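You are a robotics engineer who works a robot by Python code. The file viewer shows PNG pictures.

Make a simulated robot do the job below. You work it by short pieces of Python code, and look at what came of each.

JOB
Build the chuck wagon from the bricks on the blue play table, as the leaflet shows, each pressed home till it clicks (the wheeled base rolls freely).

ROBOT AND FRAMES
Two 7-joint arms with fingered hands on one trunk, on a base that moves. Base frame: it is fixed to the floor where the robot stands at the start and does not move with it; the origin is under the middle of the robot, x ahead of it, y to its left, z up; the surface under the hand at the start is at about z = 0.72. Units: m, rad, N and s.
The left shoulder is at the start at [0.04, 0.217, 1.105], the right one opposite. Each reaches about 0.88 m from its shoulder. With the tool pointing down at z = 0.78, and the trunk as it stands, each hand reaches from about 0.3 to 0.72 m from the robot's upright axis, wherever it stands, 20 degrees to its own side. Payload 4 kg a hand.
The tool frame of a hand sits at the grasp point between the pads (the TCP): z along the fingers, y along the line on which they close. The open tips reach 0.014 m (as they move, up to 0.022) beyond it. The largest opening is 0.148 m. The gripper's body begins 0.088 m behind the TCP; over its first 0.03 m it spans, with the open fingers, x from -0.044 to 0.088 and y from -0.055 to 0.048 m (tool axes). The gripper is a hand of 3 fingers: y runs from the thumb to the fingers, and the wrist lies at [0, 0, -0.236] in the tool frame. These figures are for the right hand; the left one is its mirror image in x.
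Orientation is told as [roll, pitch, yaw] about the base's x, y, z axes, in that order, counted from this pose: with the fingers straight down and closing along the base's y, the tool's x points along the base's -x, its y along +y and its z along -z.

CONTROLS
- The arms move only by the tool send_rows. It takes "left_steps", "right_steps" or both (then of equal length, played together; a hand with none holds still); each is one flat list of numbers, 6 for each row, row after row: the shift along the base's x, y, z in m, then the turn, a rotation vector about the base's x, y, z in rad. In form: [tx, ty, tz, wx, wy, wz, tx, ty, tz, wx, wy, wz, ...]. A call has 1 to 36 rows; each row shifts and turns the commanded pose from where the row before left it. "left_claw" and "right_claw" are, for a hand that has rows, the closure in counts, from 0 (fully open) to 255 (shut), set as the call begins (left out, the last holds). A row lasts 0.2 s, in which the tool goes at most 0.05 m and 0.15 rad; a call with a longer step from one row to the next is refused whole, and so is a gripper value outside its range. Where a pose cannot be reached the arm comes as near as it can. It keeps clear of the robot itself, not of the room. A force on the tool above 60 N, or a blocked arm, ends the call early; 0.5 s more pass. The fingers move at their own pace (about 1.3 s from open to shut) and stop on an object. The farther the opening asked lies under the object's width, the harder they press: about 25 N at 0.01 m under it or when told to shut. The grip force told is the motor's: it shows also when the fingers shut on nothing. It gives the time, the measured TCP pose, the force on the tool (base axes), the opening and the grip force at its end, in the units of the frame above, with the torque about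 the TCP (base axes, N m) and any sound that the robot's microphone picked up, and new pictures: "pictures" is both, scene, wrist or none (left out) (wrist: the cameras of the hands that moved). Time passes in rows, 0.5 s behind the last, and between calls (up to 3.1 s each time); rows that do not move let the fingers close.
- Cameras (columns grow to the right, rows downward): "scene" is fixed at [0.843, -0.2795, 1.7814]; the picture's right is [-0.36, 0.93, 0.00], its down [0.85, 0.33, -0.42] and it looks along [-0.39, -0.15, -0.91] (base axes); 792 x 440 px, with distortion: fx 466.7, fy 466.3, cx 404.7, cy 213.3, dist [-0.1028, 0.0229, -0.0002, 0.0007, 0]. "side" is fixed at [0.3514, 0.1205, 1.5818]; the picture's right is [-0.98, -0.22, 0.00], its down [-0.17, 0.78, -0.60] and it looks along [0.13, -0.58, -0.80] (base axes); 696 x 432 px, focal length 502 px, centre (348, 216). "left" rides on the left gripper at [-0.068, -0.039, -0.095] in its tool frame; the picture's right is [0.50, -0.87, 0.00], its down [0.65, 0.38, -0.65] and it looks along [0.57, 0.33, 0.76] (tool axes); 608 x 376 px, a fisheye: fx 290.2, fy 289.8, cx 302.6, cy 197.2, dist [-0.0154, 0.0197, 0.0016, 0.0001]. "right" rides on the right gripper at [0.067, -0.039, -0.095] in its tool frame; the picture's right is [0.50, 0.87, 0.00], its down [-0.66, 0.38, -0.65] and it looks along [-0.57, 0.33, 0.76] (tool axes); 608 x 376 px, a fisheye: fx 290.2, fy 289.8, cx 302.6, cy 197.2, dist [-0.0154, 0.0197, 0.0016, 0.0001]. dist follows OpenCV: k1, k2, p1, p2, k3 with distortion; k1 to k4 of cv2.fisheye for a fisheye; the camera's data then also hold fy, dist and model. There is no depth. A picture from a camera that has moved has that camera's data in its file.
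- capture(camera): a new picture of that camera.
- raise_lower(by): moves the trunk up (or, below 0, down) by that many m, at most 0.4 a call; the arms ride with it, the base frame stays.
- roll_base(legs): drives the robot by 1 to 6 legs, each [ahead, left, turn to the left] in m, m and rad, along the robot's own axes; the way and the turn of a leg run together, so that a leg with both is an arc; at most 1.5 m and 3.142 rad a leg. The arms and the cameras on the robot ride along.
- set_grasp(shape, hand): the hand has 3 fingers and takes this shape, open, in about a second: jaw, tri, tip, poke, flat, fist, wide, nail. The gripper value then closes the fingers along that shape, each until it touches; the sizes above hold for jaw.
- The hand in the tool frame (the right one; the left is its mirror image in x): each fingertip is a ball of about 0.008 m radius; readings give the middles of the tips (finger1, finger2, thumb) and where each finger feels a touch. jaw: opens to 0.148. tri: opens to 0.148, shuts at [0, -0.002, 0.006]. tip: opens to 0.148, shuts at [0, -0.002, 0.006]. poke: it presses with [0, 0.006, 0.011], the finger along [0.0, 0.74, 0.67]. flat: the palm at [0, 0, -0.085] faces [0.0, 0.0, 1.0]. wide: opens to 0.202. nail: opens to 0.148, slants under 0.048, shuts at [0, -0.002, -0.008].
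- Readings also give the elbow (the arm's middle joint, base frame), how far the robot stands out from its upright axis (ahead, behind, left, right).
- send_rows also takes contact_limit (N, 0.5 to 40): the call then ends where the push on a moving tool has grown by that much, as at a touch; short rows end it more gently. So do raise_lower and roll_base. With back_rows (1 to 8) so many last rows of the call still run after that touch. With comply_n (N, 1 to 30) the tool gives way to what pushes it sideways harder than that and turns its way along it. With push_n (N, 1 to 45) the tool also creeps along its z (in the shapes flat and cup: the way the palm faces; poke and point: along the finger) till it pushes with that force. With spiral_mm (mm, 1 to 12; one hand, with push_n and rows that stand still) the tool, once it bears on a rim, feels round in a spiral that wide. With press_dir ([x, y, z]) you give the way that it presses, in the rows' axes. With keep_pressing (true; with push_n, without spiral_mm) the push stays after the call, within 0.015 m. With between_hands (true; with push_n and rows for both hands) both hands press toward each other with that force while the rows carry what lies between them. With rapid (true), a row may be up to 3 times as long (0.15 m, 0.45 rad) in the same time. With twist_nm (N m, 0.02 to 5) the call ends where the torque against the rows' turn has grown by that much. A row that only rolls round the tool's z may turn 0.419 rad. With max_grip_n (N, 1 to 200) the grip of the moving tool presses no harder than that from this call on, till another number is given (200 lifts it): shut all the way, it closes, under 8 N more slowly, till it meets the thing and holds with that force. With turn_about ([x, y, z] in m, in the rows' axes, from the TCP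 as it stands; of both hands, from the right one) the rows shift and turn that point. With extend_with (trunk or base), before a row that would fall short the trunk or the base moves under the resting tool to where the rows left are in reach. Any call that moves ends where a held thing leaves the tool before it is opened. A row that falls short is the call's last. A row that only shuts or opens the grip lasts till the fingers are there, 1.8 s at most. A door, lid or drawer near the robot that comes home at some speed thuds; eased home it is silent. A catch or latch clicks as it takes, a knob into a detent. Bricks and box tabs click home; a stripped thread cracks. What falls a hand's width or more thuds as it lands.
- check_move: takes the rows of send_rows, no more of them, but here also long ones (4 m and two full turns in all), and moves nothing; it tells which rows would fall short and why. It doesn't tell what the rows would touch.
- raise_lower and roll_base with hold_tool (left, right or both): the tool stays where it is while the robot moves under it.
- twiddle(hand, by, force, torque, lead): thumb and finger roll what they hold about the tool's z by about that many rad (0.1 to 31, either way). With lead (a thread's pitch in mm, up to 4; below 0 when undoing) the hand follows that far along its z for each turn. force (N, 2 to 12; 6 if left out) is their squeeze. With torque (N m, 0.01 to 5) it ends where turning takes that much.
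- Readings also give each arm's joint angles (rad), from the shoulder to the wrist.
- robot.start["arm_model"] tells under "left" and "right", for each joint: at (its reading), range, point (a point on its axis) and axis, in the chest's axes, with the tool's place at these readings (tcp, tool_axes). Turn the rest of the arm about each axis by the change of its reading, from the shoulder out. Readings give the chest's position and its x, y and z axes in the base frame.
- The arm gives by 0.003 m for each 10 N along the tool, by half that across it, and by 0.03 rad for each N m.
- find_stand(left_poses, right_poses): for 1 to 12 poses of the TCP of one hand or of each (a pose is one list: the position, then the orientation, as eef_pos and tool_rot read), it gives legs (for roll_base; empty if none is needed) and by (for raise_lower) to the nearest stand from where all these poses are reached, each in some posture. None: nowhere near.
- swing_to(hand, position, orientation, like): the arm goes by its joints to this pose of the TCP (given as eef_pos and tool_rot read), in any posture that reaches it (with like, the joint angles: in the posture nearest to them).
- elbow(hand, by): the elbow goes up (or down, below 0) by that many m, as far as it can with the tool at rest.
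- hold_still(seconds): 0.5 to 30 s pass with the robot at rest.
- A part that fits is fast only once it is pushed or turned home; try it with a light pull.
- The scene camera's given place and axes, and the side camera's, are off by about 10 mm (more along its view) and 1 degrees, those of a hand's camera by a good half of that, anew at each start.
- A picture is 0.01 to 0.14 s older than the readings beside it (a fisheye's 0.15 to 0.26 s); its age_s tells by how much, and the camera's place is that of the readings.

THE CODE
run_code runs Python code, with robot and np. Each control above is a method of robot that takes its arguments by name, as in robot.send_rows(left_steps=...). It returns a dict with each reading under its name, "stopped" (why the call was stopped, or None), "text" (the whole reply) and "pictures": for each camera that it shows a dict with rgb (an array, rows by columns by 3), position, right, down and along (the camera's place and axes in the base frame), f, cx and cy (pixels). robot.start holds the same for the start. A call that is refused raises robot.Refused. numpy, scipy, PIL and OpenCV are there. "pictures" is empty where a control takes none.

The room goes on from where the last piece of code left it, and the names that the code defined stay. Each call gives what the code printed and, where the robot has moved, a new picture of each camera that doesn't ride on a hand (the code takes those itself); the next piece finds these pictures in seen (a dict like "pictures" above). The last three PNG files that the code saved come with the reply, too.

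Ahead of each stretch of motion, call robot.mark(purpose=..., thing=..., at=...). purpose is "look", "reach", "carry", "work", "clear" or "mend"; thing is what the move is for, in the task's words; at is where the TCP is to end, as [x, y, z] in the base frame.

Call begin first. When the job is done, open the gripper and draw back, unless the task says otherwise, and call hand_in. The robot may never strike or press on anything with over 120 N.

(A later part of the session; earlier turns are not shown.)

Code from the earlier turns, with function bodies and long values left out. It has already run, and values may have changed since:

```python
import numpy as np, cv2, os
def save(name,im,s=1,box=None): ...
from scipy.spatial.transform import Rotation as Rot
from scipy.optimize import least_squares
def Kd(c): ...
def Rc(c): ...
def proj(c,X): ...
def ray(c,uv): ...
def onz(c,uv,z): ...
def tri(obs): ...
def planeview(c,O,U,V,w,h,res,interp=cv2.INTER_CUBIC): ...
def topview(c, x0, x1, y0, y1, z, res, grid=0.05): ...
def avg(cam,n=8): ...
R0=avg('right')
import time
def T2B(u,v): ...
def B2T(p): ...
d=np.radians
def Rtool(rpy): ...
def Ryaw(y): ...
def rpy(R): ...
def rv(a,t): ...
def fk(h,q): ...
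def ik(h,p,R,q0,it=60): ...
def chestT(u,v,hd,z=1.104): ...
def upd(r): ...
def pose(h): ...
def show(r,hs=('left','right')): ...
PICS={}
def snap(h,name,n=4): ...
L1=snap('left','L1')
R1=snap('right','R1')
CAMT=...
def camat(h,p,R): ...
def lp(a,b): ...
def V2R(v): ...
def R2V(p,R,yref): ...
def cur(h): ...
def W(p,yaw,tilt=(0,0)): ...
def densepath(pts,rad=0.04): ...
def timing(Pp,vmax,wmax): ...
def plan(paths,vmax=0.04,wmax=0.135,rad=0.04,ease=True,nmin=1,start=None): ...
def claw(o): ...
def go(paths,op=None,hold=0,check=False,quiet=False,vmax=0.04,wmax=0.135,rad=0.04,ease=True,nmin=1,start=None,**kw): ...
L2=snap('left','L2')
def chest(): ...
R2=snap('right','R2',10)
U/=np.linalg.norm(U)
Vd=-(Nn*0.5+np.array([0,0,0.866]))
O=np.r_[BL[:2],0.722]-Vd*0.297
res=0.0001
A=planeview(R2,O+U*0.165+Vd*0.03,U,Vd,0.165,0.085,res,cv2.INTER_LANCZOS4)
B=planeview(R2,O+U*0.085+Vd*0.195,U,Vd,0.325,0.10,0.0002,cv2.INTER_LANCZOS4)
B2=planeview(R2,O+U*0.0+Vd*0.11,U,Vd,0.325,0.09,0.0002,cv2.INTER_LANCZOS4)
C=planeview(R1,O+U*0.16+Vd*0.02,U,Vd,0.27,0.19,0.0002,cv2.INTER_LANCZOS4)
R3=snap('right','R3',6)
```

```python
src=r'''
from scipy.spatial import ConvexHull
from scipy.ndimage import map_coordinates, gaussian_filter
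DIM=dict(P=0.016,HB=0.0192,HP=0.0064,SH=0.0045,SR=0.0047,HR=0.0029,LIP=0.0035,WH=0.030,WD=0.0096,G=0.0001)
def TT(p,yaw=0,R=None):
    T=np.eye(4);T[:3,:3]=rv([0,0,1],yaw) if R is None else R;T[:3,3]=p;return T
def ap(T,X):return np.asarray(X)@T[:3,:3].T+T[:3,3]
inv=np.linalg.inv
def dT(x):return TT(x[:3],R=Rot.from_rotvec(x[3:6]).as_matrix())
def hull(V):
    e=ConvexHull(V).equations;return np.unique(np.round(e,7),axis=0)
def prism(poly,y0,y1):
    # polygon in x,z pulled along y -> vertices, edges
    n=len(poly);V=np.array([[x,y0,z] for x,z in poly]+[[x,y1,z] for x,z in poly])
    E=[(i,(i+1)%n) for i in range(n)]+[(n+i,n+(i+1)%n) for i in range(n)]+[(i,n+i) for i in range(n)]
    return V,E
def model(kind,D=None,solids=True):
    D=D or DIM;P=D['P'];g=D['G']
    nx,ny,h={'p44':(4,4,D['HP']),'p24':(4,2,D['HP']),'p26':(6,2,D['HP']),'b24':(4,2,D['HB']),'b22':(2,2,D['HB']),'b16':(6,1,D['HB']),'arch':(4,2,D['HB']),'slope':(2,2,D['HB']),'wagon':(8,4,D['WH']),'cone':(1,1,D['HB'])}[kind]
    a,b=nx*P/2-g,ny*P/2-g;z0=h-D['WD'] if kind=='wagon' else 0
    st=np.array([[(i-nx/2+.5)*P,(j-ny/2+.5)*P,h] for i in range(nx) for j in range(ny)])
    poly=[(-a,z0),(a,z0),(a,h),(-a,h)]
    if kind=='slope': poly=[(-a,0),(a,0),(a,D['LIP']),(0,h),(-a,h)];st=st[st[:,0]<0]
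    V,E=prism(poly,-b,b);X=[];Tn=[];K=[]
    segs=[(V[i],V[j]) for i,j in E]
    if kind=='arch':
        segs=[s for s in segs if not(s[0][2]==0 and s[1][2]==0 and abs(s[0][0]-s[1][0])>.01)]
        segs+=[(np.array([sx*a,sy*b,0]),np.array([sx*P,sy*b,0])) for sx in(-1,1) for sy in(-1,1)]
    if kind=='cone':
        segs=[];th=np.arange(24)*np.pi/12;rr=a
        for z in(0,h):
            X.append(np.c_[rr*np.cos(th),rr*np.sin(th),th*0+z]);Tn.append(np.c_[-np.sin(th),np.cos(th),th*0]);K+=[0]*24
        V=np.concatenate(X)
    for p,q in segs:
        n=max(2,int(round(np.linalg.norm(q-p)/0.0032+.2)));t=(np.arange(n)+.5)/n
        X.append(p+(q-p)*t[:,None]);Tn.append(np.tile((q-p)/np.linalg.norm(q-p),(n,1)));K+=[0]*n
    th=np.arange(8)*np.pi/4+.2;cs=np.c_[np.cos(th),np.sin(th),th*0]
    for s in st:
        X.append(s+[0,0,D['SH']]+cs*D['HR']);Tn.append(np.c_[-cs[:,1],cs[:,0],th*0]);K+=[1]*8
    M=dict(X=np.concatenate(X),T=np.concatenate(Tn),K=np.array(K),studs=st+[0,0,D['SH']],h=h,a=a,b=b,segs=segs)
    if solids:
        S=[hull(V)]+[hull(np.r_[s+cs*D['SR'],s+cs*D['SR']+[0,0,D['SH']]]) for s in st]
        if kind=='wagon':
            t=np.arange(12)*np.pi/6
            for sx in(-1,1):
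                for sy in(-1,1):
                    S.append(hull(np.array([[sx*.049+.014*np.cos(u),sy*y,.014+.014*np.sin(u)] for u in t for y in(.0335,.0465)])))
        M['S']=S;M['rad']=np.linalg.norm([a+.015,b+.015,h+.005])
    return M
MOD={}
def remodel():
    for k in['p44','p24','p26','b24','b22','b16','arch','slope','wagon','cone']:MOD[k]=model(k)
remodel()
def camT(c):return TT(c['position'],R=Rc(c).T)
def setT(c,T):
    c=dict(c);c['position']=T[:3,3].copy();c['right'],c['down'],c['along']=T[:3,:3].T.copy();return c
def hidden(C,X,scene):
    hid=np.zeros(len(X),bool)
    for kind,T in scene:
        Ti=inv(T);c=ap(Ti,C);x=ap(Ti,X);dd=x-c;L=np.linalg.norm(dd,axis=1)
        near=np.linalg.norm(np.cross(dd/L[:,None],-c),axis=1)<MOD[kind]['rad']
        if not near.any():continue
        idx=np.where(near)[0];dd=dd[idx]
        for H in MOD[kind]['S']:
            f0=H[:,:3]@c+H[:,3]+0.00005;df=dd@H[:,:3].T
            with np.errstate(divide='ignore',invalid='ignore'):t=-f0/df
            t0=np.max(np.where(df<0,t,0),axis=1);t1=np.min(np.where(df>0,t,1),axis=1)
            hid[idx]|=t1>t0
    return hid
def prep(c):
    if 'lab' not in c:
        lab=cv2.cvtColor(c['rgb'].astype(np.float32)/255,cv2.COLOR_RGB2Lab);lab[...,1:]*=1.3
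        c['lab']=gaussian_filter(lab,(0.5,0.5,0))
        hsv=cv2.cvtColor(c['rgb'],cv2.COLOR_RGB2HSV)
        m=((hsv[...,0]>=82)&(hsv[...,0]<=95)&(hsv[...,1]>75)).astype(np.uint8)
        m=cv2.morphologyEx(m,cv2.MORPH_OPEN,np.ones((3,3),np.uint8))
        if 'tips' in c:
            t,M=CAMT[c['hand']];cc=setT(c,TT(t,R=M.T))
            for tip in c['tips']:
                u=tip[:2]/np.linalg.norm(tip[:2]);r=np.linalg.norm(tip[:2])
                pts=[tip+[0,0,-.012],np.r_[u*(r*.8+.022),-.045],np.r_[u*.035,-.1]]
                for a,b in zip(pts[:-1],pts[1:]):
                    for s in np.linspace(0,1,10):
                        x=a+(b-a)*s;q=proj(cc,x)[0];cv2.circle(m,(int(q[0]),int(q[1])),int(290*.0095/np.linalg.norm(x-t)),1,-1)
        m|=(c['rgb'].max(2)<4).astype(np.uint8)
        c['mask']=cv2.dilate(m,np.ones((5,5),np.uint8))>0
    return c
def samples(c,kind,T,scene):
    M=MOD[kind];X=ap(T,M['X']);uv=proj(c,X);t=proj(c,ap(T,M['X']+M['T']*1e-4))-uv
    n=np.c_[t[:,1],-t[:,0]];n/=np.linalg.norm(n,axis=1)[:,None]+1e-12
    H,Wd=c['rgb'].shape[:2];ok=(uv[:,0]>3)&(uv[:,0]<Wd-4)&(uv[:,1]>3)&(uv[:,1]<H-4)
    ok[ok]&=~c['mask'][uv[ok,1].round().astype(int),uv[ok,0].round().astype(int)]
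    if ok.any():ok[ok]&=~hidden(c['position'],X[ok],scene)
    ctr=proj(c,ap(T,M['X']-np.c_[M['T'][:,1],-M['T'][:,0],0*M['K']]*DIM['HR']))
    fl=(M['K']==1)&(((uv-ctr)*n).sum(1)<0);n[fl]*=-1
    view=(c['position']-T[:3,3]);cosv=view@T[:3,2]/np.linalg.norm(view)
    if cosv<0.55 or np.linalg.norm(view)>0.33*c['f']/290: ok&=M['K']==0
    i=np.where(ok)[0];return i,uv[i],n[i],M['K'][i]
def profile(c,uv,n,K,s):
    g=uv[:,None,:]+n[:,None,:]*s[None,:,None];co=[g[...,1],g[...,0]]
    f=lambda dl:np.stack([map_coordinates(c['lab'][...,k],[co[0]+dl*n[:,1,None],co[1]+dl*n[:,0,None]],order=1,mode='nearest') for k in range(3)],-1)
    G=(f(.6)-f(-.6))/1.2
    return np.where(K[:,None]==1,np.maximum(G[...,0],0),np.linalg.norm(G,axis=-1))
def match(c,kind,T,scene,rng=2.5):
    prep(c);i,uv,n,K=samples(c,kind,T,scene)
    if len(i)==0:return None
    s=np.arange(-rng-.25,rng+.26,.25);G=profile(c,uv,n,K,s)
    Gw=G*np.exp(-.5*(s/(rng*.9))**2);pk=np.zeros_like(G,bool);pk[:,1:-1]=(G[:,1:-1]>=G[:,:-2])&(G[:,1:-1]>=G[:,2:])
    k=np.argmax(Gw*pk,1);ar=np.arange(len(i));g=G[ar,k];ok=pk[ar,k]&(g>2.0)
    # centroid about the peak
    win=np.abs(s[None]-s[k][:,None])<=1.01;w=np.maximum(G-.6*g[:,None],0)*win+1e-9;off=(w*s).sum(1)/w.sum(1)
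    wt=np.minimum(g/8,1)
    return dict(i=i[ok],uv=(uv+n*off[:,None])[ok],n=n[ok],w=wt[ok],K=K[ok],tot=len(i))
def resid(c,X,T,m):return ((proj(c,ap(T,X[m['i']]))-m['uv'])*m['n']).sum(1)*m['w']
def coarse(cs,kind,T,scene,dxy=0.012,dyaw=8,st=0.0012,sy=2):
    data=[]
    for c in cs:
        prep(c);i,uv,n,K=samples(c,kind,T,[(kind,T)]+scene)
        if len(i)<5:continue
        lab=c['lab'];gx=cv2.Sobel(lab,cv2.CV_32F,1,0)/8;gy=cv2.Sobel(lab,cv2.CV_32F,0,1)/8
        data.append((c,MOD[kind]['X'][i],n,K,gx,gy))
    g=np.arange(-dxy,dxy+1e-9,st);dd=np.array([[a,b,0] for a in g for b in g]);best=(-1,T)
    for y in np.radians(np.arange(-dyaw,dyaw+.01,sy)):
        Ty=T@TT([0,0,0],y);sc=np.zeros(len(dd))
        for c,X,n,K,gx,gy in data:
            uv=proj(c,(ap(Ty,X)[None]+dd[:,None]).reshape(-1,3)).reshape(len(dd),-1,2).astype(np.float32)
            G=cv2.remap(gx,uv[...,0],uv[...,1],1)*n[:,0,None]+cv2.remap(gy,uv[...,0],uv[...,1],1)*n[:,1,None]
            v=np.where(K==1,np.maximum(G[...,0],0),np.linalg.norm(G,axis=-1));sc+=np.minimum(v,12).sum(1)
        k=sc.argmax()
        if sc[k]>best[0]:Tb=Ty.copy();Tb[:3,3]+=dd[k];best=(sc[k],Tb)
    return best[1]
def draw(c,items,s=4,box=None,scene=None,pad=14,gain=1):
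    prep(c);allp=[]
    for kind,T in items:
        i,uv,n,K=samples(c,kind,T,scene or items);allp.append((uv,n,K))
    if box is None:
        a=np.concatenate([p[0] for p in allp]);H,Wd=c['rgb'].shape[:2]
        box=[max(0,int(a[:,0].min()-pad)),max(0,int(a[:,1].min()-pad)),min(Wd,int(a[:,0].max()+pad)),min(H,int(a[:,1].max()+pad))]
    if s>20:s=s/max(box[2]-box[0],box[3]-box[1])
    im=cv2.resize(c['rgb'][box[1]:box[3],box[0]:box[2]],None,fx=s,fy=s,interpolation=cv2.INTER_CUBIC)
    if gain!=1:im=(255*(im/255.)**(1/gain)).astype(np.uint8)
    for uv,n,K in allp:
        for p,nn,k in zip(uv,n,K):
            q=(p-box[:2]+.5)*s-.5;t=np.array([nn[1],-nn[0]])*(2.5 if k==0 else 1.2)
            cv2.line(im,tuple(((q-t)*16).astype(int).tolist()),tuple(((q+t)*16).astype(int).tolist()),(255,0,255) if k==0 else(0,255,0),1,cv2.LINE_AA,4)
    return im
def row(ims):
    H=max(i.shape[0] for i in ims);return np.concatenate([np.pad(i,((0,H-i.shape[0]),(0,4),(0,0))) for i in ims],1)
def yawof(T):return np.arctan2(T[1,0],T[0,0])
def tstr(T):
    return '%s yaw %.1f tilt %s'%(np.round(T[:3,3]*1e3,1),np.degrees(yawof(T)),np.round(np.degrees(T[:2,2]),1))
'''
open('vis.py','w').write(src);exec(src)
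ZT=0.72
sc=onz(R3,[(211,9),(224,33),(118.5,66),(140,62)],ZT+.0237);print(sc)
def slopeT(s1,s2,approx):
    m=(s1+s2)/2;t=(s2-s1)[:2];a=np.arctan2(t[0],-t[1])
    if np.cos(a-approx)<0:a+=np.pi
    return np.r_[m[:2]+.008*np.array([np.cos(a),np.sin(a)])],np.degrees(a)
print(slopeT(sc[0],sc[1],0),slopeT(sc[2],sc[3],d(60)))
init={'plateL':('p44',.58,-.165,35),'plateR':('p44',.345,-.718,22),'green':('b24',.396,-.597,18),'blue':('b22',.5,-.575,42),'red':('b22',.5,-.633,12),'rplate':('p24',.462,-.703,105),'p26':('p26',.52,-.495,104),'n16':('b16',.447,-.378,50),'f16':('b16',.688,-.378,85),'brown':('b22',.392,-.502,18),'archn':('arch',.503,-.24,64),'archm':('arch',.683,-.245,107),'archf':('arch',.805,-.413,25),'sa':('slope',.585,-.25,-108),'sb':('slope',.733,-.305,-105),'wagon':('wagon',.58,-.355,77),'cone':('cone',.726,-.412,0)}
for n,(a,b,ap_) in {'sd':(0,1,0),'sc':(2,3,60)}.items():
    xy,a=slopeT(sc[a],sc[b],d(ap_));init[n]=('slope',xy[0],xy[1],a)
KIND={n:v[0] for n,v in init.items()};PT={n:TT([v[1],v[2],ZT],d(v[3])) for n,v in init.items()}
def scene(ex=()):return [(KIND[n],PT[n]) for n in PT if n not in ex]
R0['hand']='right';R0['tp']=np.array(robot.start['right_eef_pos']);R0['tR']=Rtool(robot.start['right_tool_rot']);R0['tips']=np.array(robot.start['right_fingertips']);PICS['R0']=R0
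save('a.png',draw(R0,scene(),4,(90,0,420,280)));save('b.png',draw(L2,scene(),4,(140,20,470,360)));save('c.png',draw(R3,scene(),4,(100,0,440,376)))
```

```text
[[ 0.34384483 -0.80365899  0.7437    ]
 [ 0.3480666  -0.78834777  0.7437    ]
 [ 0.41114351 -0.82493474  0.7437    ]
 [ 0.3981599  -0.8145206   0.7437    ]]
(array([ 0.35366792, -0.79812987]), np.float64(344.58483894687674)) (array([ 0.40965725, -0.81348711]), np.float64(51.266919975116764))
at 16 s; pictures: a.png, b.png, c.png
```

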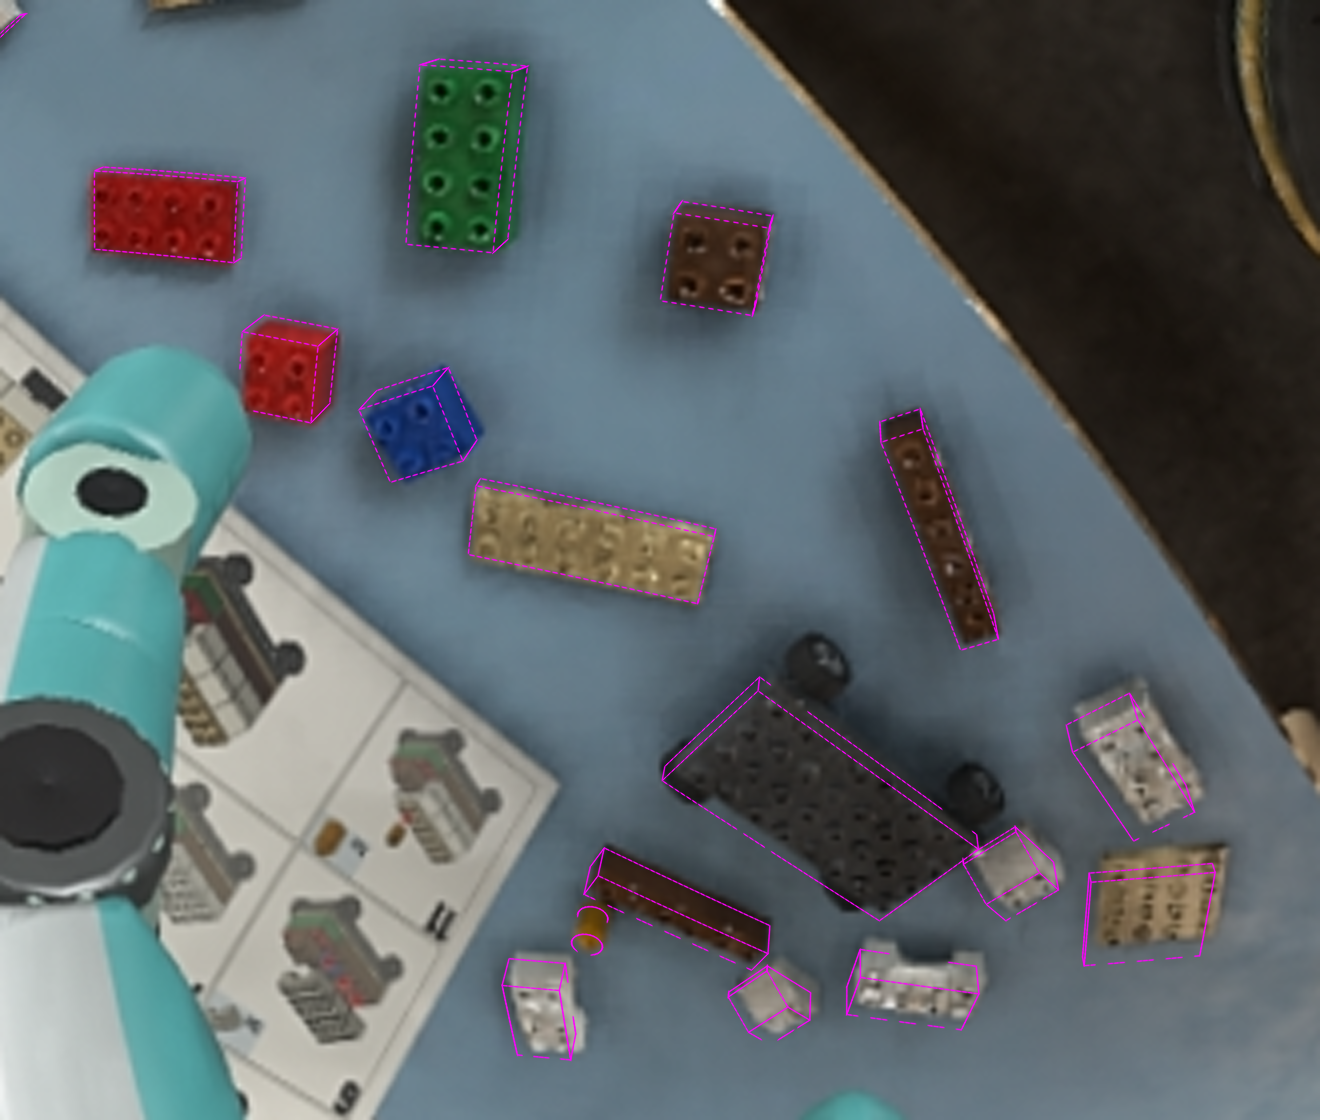

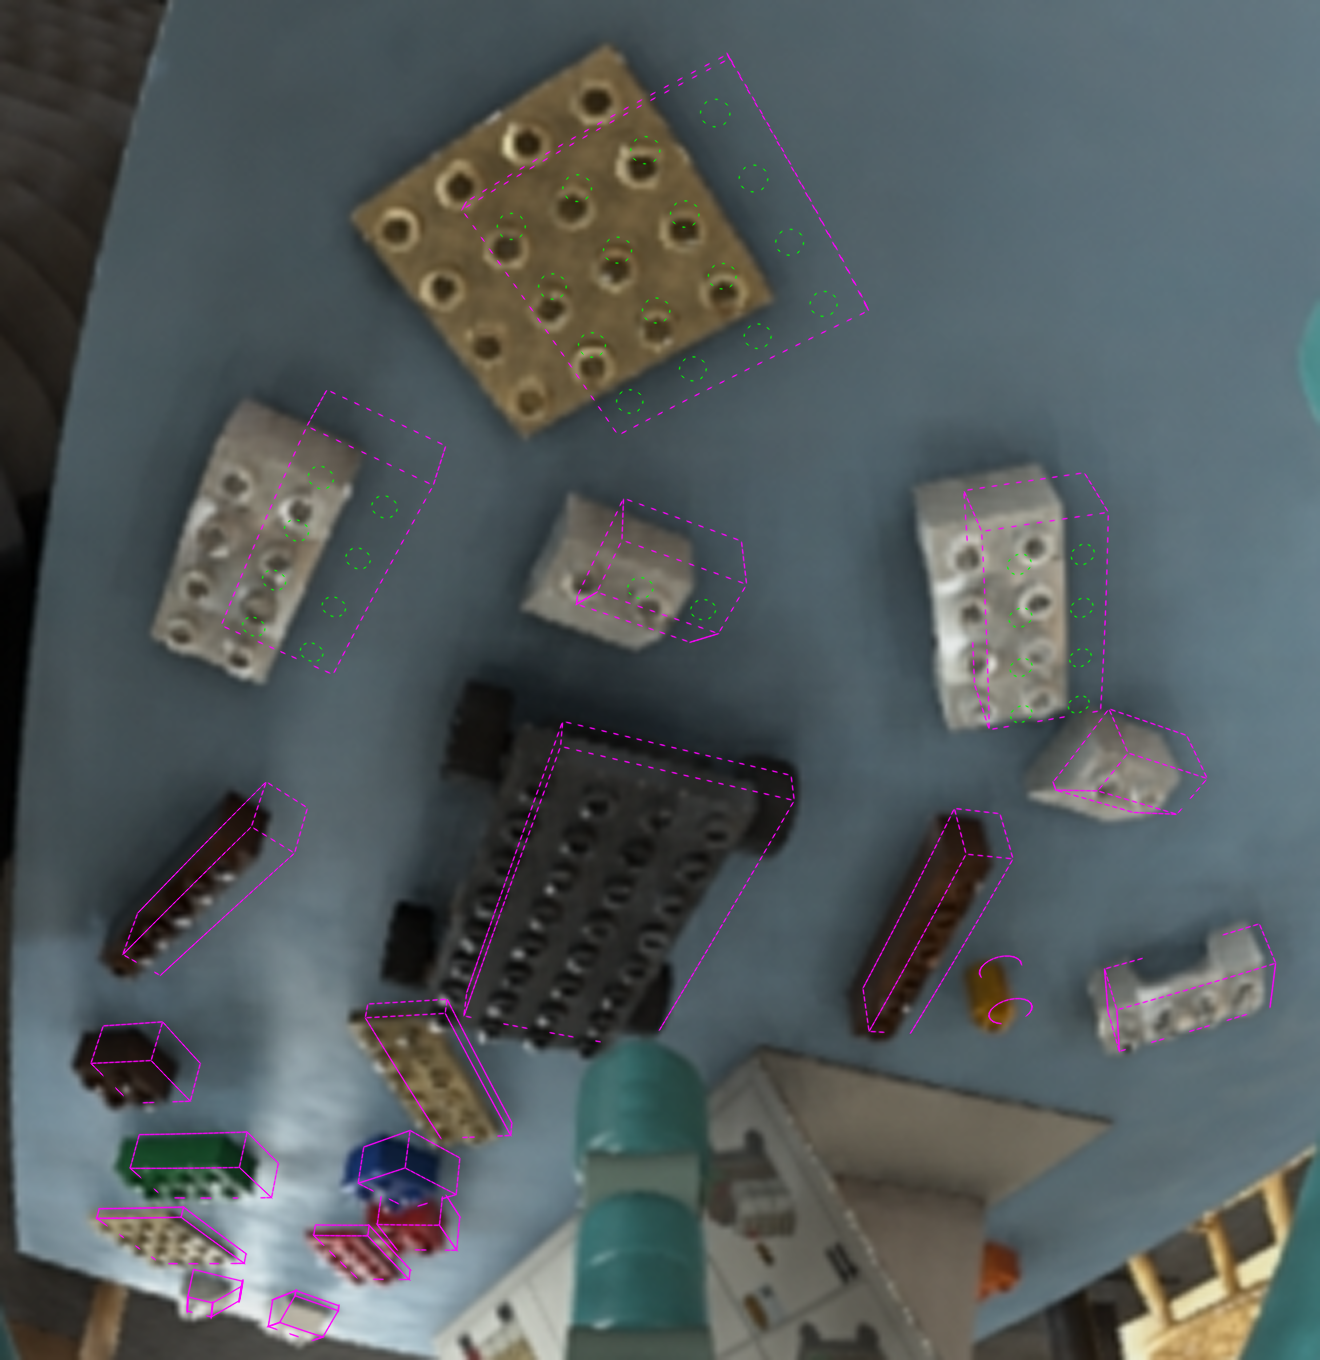

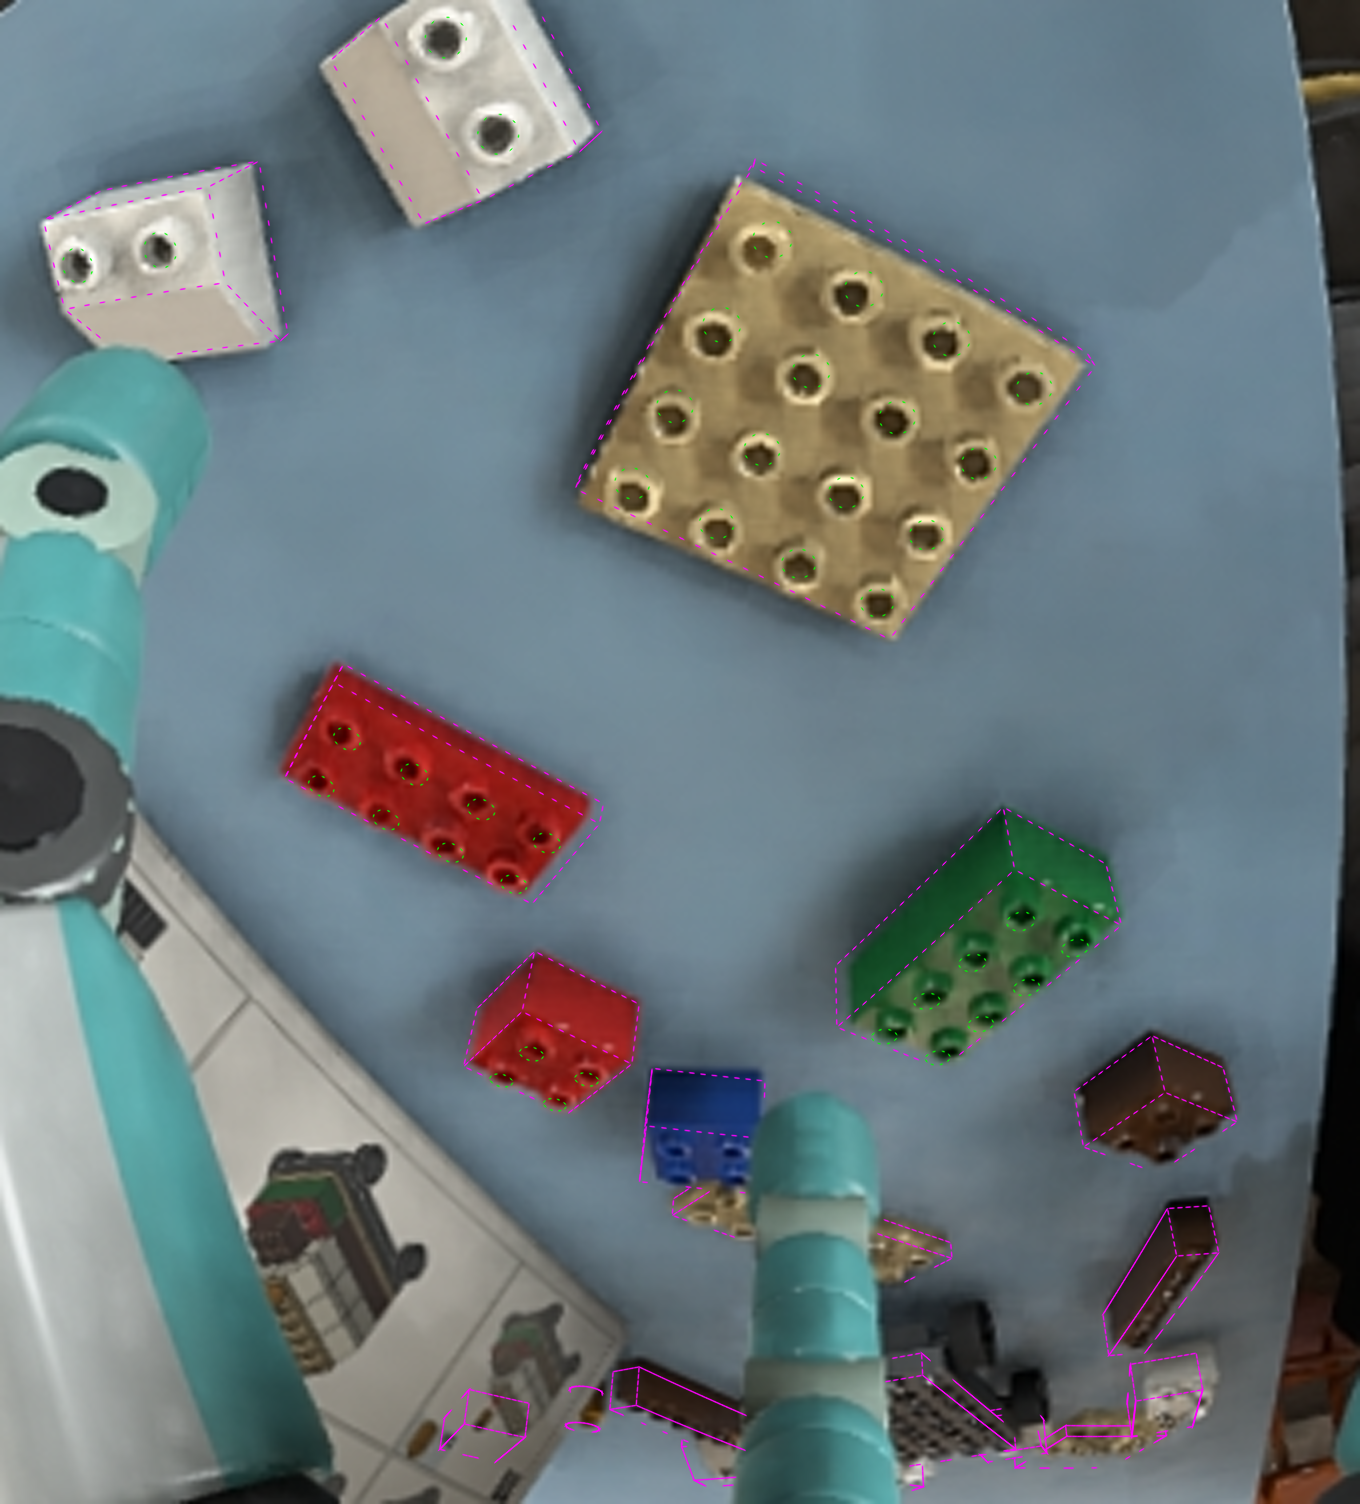

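```python
src2=r'''
def nomT(h):
    t,M=CAMT[h];u,s,vt=np.linalg.svd(M);return TT(t,R=(u@vt).T)
def toolT(c,src='cam'):
    return camT(c)@inv(nomT(c['hand'])) if src=='cam' else TT(c['tp'],R=c['tR'])
MOUNT={'left':np.zeros(6),'right':np.zeros(6)}
def mountT(h,x=None):
    x=MOUNT[h] if x is None else x;N=nomT(h);return TT(N[:3,3]+x[:3],R=Rot.from_rotvec(x[3:]).as_matrix()@N[:3,:3])
def cal(c,src='cam',noise=True):
    prep(c);T=toolT(c,src)
    if noise and 'nz' in c:T=T@dT(c['nz'])
    o=setT(c,T@mountT(c['hand']));o['tool']=T;return o
def fitxy(cs,kind,T,sc,rngs=(3,2,1.5),dof=(0,1,5),prior=None,verbose=False):
    # dof: indices of x,y,z,rx,ry,rz in the part's own axes, about its top
    c0=TT([0,0,MOD[kind]['h']]);T0=T.copy();x=np.zeros(len(dof))
    def mk(x):
        v=np.zeros(6);v[list(dof)]=x*1e-3;v[3:]*=20;return T0@c0@dT(v)@inv(c0)
    for rg in rngs:
        T=mk(x);ms=[(c,match(c,kind,T,[(kind,T)]+sc,rg)) for c in cs];ms=[(c,m) for c,m in ms if m is not None and len(m['i'])]
        if not ms:return T,dict(n=0)
        def f(x):
            T=mk(x);return np.concatenate([resid(c,MOD[kind]['X'],T,m) for c,m in ms]+[x/(np.array(prior) if prior is not None else 30)*.3])
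        s=least_squares(f,x,loss='cauchy',f_scale=.4);x=s.x
    rr=s.fun[:-len(x)]
    return mk(x),dict(n=len(rr),tot=sum(m['tot'] for c,m in ms),med=round(float(np.median(np.abs(rr))),2),sd=np.round(np.sqrt(np.diag(inv(s.jac.T@s.jac)))*.5,2))
def BA(obs,src='cam',dims=(),sn=(0.0007,0.002),verbose=True,fixmount=False):
    # obs: (picname, partname, match)
    global ZT
    pn=sorted({o[0] for o in obs});an=sorted({o[1] for o in obs})
    x0=np.r_[MOUNT['left']*1e3,MOUNT['right']*1e3,ZT*1e3,[DIM[k]*1e3 for k in dims],np.concatenate([PICS[p].get('nz',np.zeros(6))*1e3 for p in pn]),np.concatenate([np.r_[PT[a][:2,3]*1e3,yawof(PT[a])*50] for a in an])]
    o1=13+len(dims);o2=o1+6*len(pn);kinds={KIND[a] for a in an};base={p:toolT(PICS[p],src) for p in pn};cache={}
    def un(x):
        key=tuple(x[13:o1])
        if key not in cache:
            D=dict(DIM);D.update({k:x[13+i]*1e-3 for i,k in enumerate(dims)});Xs={k:model(k,D,False)['X'] for k in kinds}
            cache[key]=(D,{k:Xs[k] if Xs[k].shape==MOD[k]['X'].shape else MOD[k]['X'] for k in kinds})
        D,Xs=cache[key];mt={'left':mountT('left',x[:6]*1e-3),'right':mountT('right',x[6:12]*1e-3)}
        cs={p:setT(PICS[p],base[p]@dT(x[o1+6*i:o1+6*i+6]*1e-3)@mt[PICS[p]['hand']]) for i,p in enumerate(pn)}
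        Ts={a:TT([x[o2+3*i]*1e-3,x[o2+3*i+1]*1e-3,x[12]*1e-3],x[o2+3*i+2]/50) for i,a in enumerate(an)}
        return D,Xs,cs,Ts
    byp={p:[o for o in obs if o[0]==p] for p in pn}
    cat={p:[np.concatenate([o[2][k] for o in byp[p]]) for k in('uv','n','w')] for p in pn}
    def f(x):
        D,Xs,cs,Ts=un(x);r=[]
        for p in pn:
            X=np.concatenate([ap(Ts[a],Xs[KIND[a]][m['i']]) for _,a,m in byp[p]]);uv,n,w=cat[p]
            r.append(((proj(cs[p],X)-uv)*n).sum(1)*w)
        r=np.concatenate(r);r=np.sign(r)*np.sqrt(.16*np.log1p(r*r/.16))/1.0
        pm=(x[:12]-x0[:12])/.01 if fixmount else x[:12]/np.tile([4,4,4,10,10,10],2)
        return np.r_[r,pm,x[o1:o2]/np.tile([sn[0]*1e3]*3+[sn[1]*1e3]*3,len(pn)),(x[13:o1]-x0[13:o1])/3]
    s=least_squares(f,x0,method='lm',max_nfev=len(x0)*12,xtol=1e-6,ftol=1e-5);x=s.x;D,Xs,cs,Ts=un(x)
    sd=np.sqrt(np.diag(inv(s.jac.T@s.jac)))
    MOUNT['left']=x[:6]*1e-3;MOUNT['right']=x[6:12]*1e-3;ZT=x[12]*1e-3;DIM.update(D);PT.update(Ts)
    if dims:remodel()
    for i,p in enumerate(pn):PICS[p]['nz']=x[o1+6*i:o1+6*i+6]*1e-3
    if verbose:
        print('cost %.1f n %d'%(s.cost,len(s.fun)),'ZT %.2f+-%.2f'%(x[12],sd[12]),{k:round(DIM[k]*1e3,2) for k in dims})
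        print(' L',np.round(x[:6],1),np.round(sd[:6],1));print(' R',np.round(x[6:12],1),np.round(sd[6:12],1))
        for i,p in enumerate(pn):print('  ',p,np.round(x[o1+6*i:o1+6*i+6],1))
def allobs(pics,names=None,rng=2,src='cam',maxd=0.6):
    obs=[]
    for p in pics:
        c=cal(PICS[p],src)
        for a in names or PT:
            if np.linalg.norm(PT[a][:3,3]-c['position'])>maxd or (p,a) in SKIP:continue
            m=match(c,KIND[a],PT[a],scene(),rng)
            if m is not None and len(m['i'])>8:obs.append((p,a,m))
    return obs
'''
open('vis2.py','w').write(src2);exec(src2)
SKIP={('R3',a) for a in['archf','cone','sb','archm','f16','wagon','sa','plateL','p26']}|{('R2',a) for a in['archf','sb','archm','sa']}|{('R1',a) for a in['archf','sb','archm','sa','wagon','cone','f16','archn','plateL','n16','brown']}
t0=time.time()
for a in['plateL','archn','archm','sa','sb','wagon','f16','archf','cone']:
    PT[a][:2,3]+={'plateL':[-.02,0],'archn':[-.016,0]}.get(a,[-.01,0])
    PT[a]=coarse([cal(L2),cal(R0)],KIND[a],PT[a],[],0.014,6,0.002,3)
obs=[]
for pn_ in['R0','R1','R2','R3','L1','L2']:
    c=cal(PICS[pn_])
    for a in PT:
        if (pn_,a) in SKIP or len(samples(c,KIND[a],PT[a],scene())[0])<20 or np.linalg.norm(PT[a][:3,3]-c['position'])>.55:continue
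        T=coarse([c],KIND[a],PT[a],[],0.009,4,0.0015,4);T,inf=fitxy([c],KIND[a],T,[],(2,1.5))
        m=match(c,KIND[a],T,[(KIND[a],T)],1.5)
        if m is not None and len(m['i'])>8:obs.append((pn_,a,m))
print(time.time()-t0,len(obs))
BA(obs);print(time.time()-t0)
pics=['R0','R1','R2','R3','L1','L2']
BA(allobs(pics,rng=2.5),dims=('SH','HP','HB','WH','LIP','HR'));print(time.time()-t0)
save('a.png',draw(cal(R0),scene(),4,(90,0,420,280)));save('b.png',draw(cal(L2),scene(),4,(140,20,470,360)));save('c.png',draw(cal(R3),scene(),4,(100,0,440,376)))
```

```text
6.611672401428223 60
cost 305.0 n 5564 ZT 717.40+-2.15 {}
 L [ 2.2 -3.3  9.5 -7.1  7.7 -1.5] [0.9 1.  2.1 2.  2.2 2.5]
 R [  3.7  -6.6   0.9  -3.   -7.2 -10.2] [0.9 0.9 2.1 1.5 1.7 2. ]
   L1 [-0.   0.6 -0.2 -1.1  1.2  1.5]
   L2 [ 0.1 -0.7  0.5  0.7 -0.8 -1.5]
   R0 [ 1.1  0.3 -0.3 -2.   2.6 -0.5]
   R1 [-0.3 -1.2  0.   2.2 -1.3 -0.2]
   R2 [-1.   0.   0.3  0.6 -1.5 -0.6]
   R3 [ 0.3  0.7  0.  -1.  -0.1  0.8]
17.79047656059265
cost 331.0 n 6593 ZT 720.66+-2.14 {'SH': np.float64(4.47), 'HP': np.float64(5.02), 'HB': np.float64(18.1), 'WH': np.float64(30.17), 'LIP': np.float64(5.71), 'HR': np.float64(2.68)}
 L [ 2.9 -3.1  8.6 -8.4  8.3 -1.6] [0.8 0.8 2.1 1.6 2.  2.3]
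 R [ 3.2 -5.6 -0.2 -4.1 -7.8 -9.7] [0.8 0.9 2.1 1.4 1.6 2. ]
   L1 [-0.1  0.3 -0.1 -1.5  0.9  1.3]
   L2 [ 0.2 -0.4  0.4  1.  -0.5 -1.3]
   R0 [ 1.1 -0.2 -0.4 -1.   2.2 -0.5]
   R1 [-0.  -0.8  0.2  1.6 -0.5 -0.2]
   R2 [-0.7  0.1  0.4  0.9 -1.4 -0.8]
   R3 [-0.4  0.7 -0.3 -1.7 -0.7  1.1]
22.50703763961792
at 16 s; pictures: a.png, b.png, c.png
```

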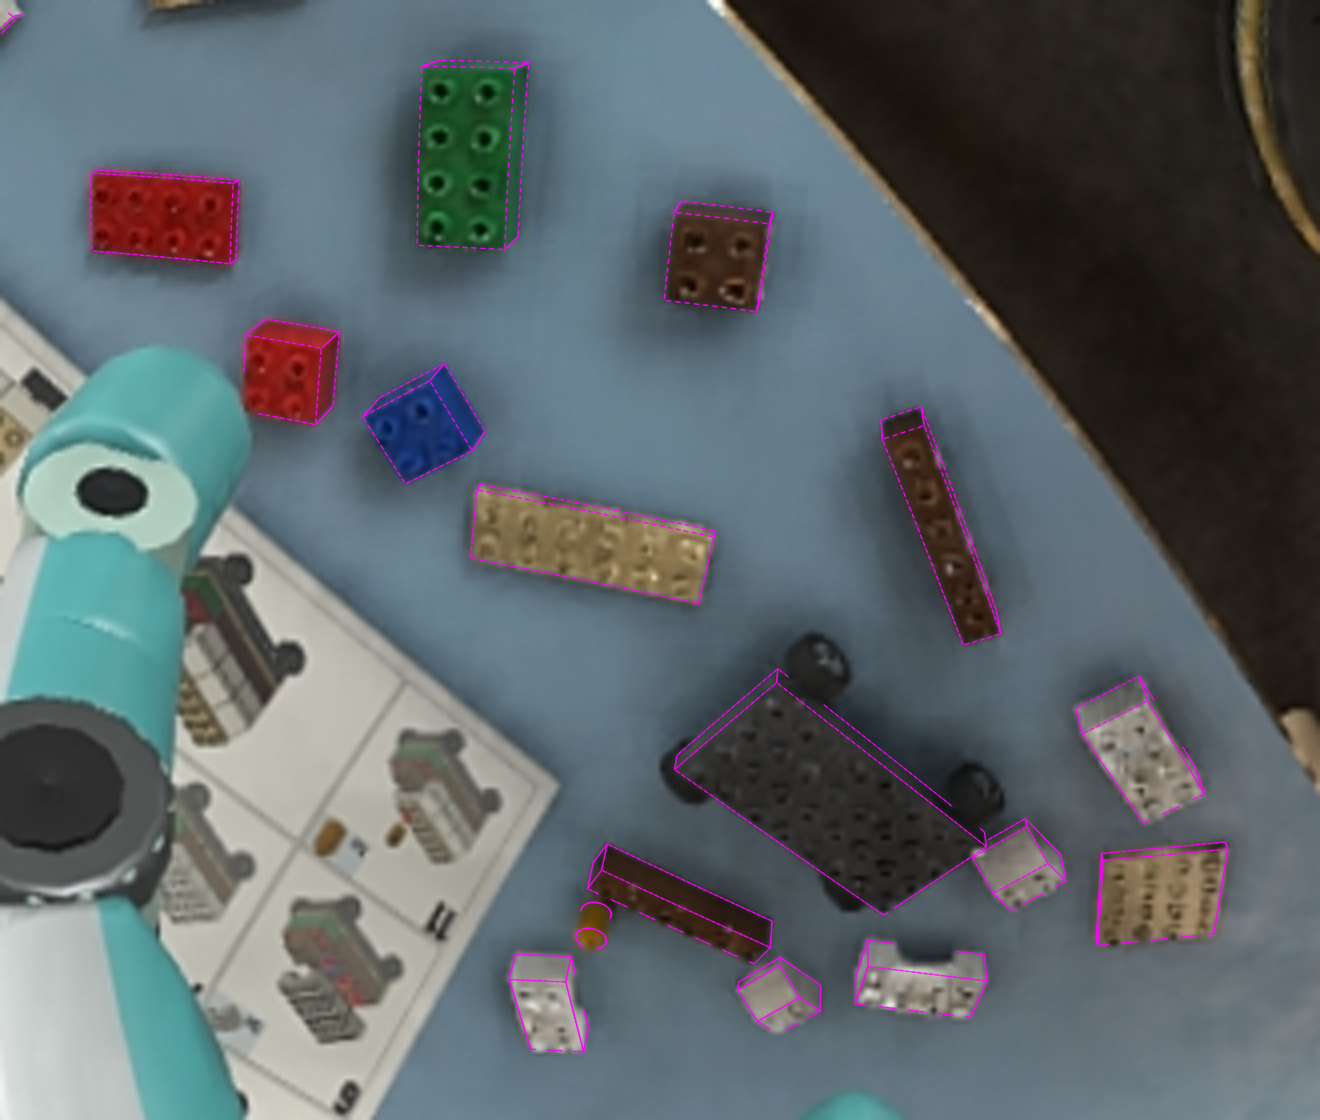

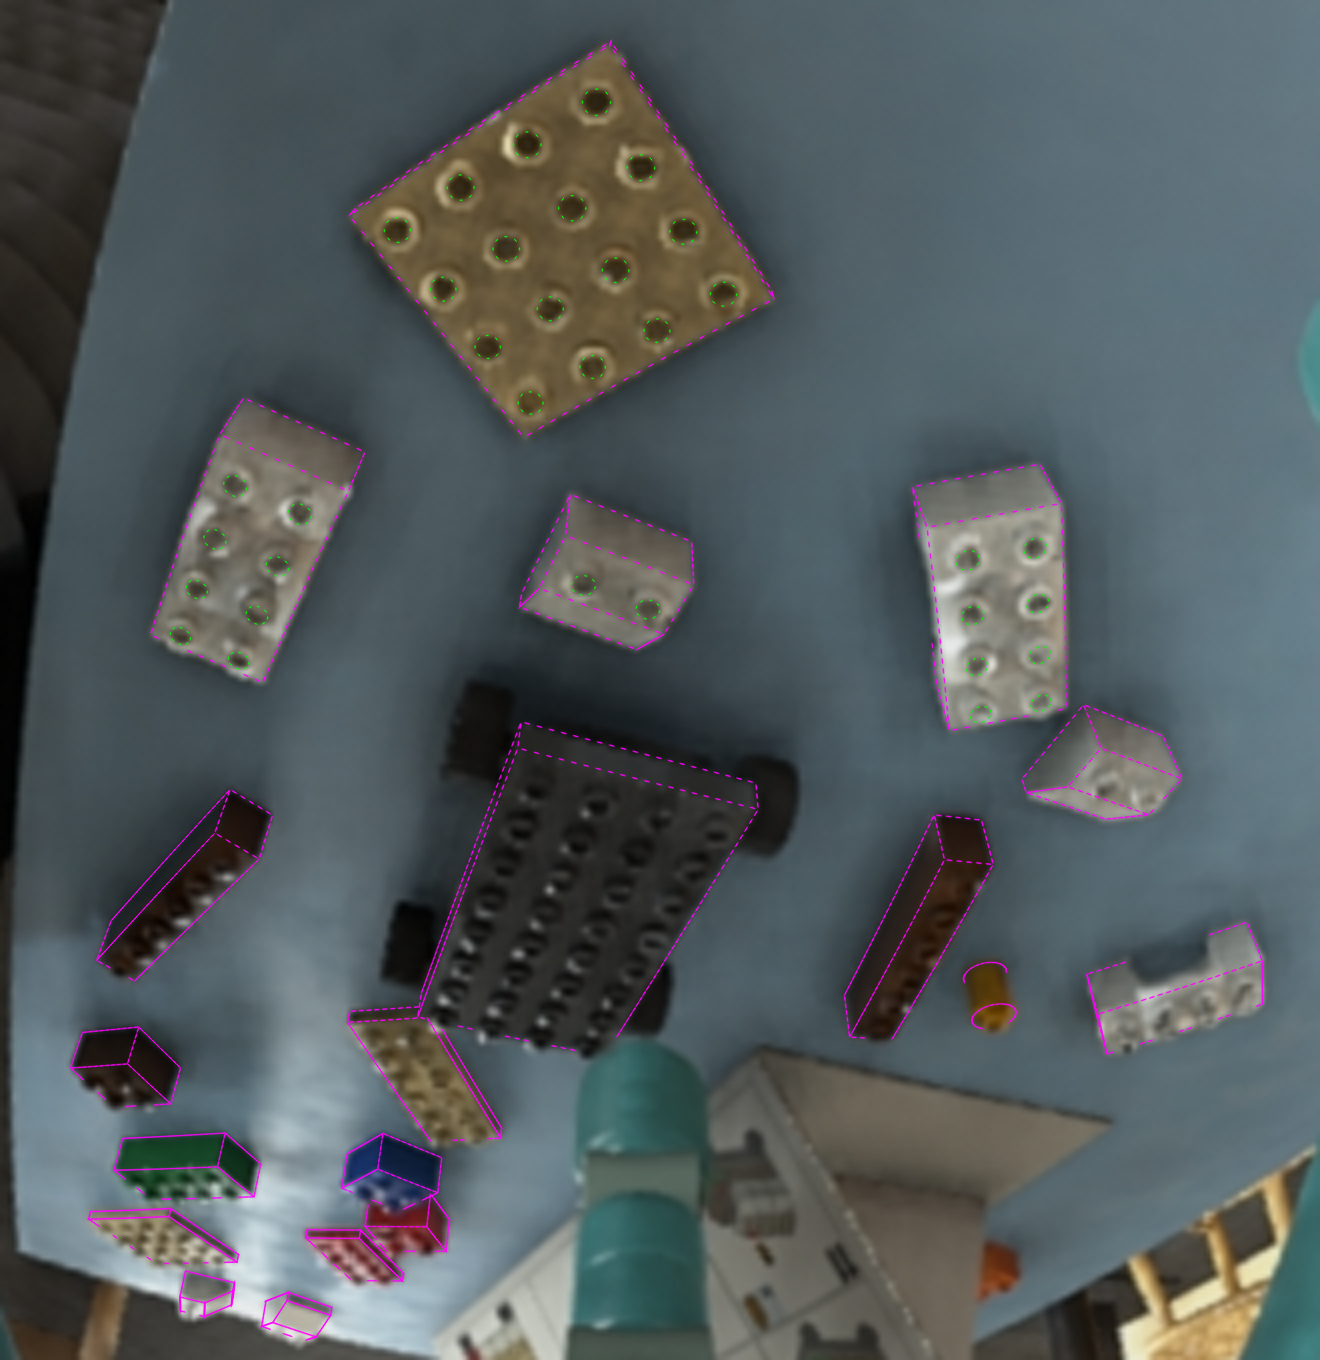

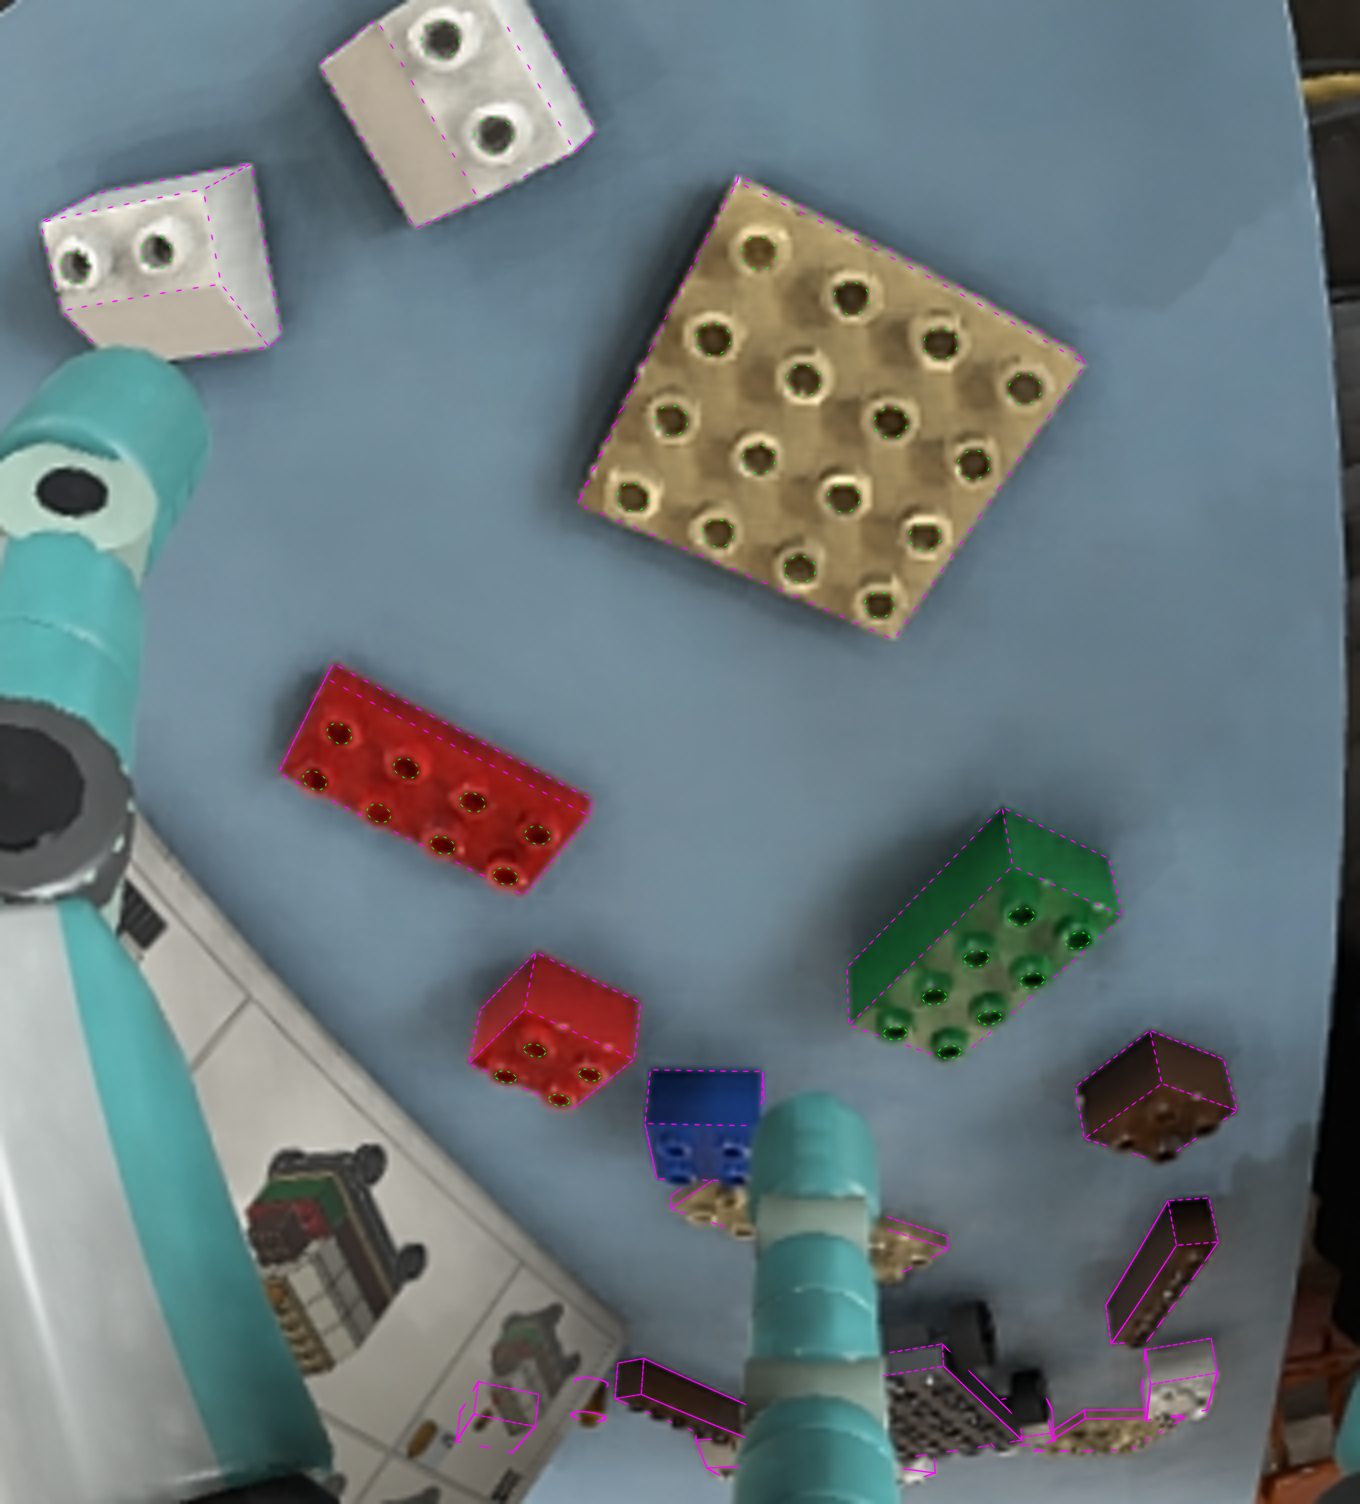

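```python
import copy
obs=allobs(pics,rng=1.8)
for p_ in pics: PICS[p_].pop('nz',None)
BA(obs,src='tool',dims=('SH','HP','HB'))
for p_ in pics: PICS[p_].pop('nz',None)
BA(obs,src='cam',dims=('SH','HP','HB','WH','WD','LIP','G'))
for a in PT:print(a,tstr(PT[a]))
save('a.png',row([draw(cal(R2),[('wagon',PT['wagon'])],700,gain=1.8,pad=25),draw(cal(L2),[('wagon',PT['wagon'])],700,gain=1.8,pad=25)]))
```

```text
cost 281.6 n 6609 ZT 723.71+-2.12 {'SH': np.float64(4.65), 'HP': np.float64(4.79), 'HB': np.float64(17.78)}
 L [ 1.2 -2.6  6.1 -8.4  9.  -0. ] [0.8 0.8 2.1 1.6 2.  2.3]
 R [ 2.4 -2.8 -2.2 -4.5 -9.  -7.9] [0.8 0.8 2.1 1.3 1.5 2. ]
   L1 [ 0.  -0.1 -0.1  0.9  0.4  1.3]
   L2 [-0.  -0.   0.2 -1.4  0.  -1.3]
   R0 [ 0.3  0.6 -0.4 -1.7  1.5 -1.6]
   R1 [ 0.2 -0.6  0.5  1.9  0.3  0.3]
   R2 [-0.2  0.1  0.6  0.7 -1.2 -0.2]
   R3 [-0.2 -0.3 -0.8 -1.1 -0.9  1.2]
Traceback (most recent call last):
  File "code17", line 7, in <module>
    BA(obs,src='cam',dims=('SH','HP','HB','WH','WD','LIP','G'))
    ~~^^^^^^^^^^^^^^^^^^^^^^^^^^^^^^^^^^^^^^^^^^^^^^^^^^^^^^^^^
IndexError: index 124 is out of bounds for axis 0 with size 124
at 16 s; pictures: none, as the robot has not moved
```

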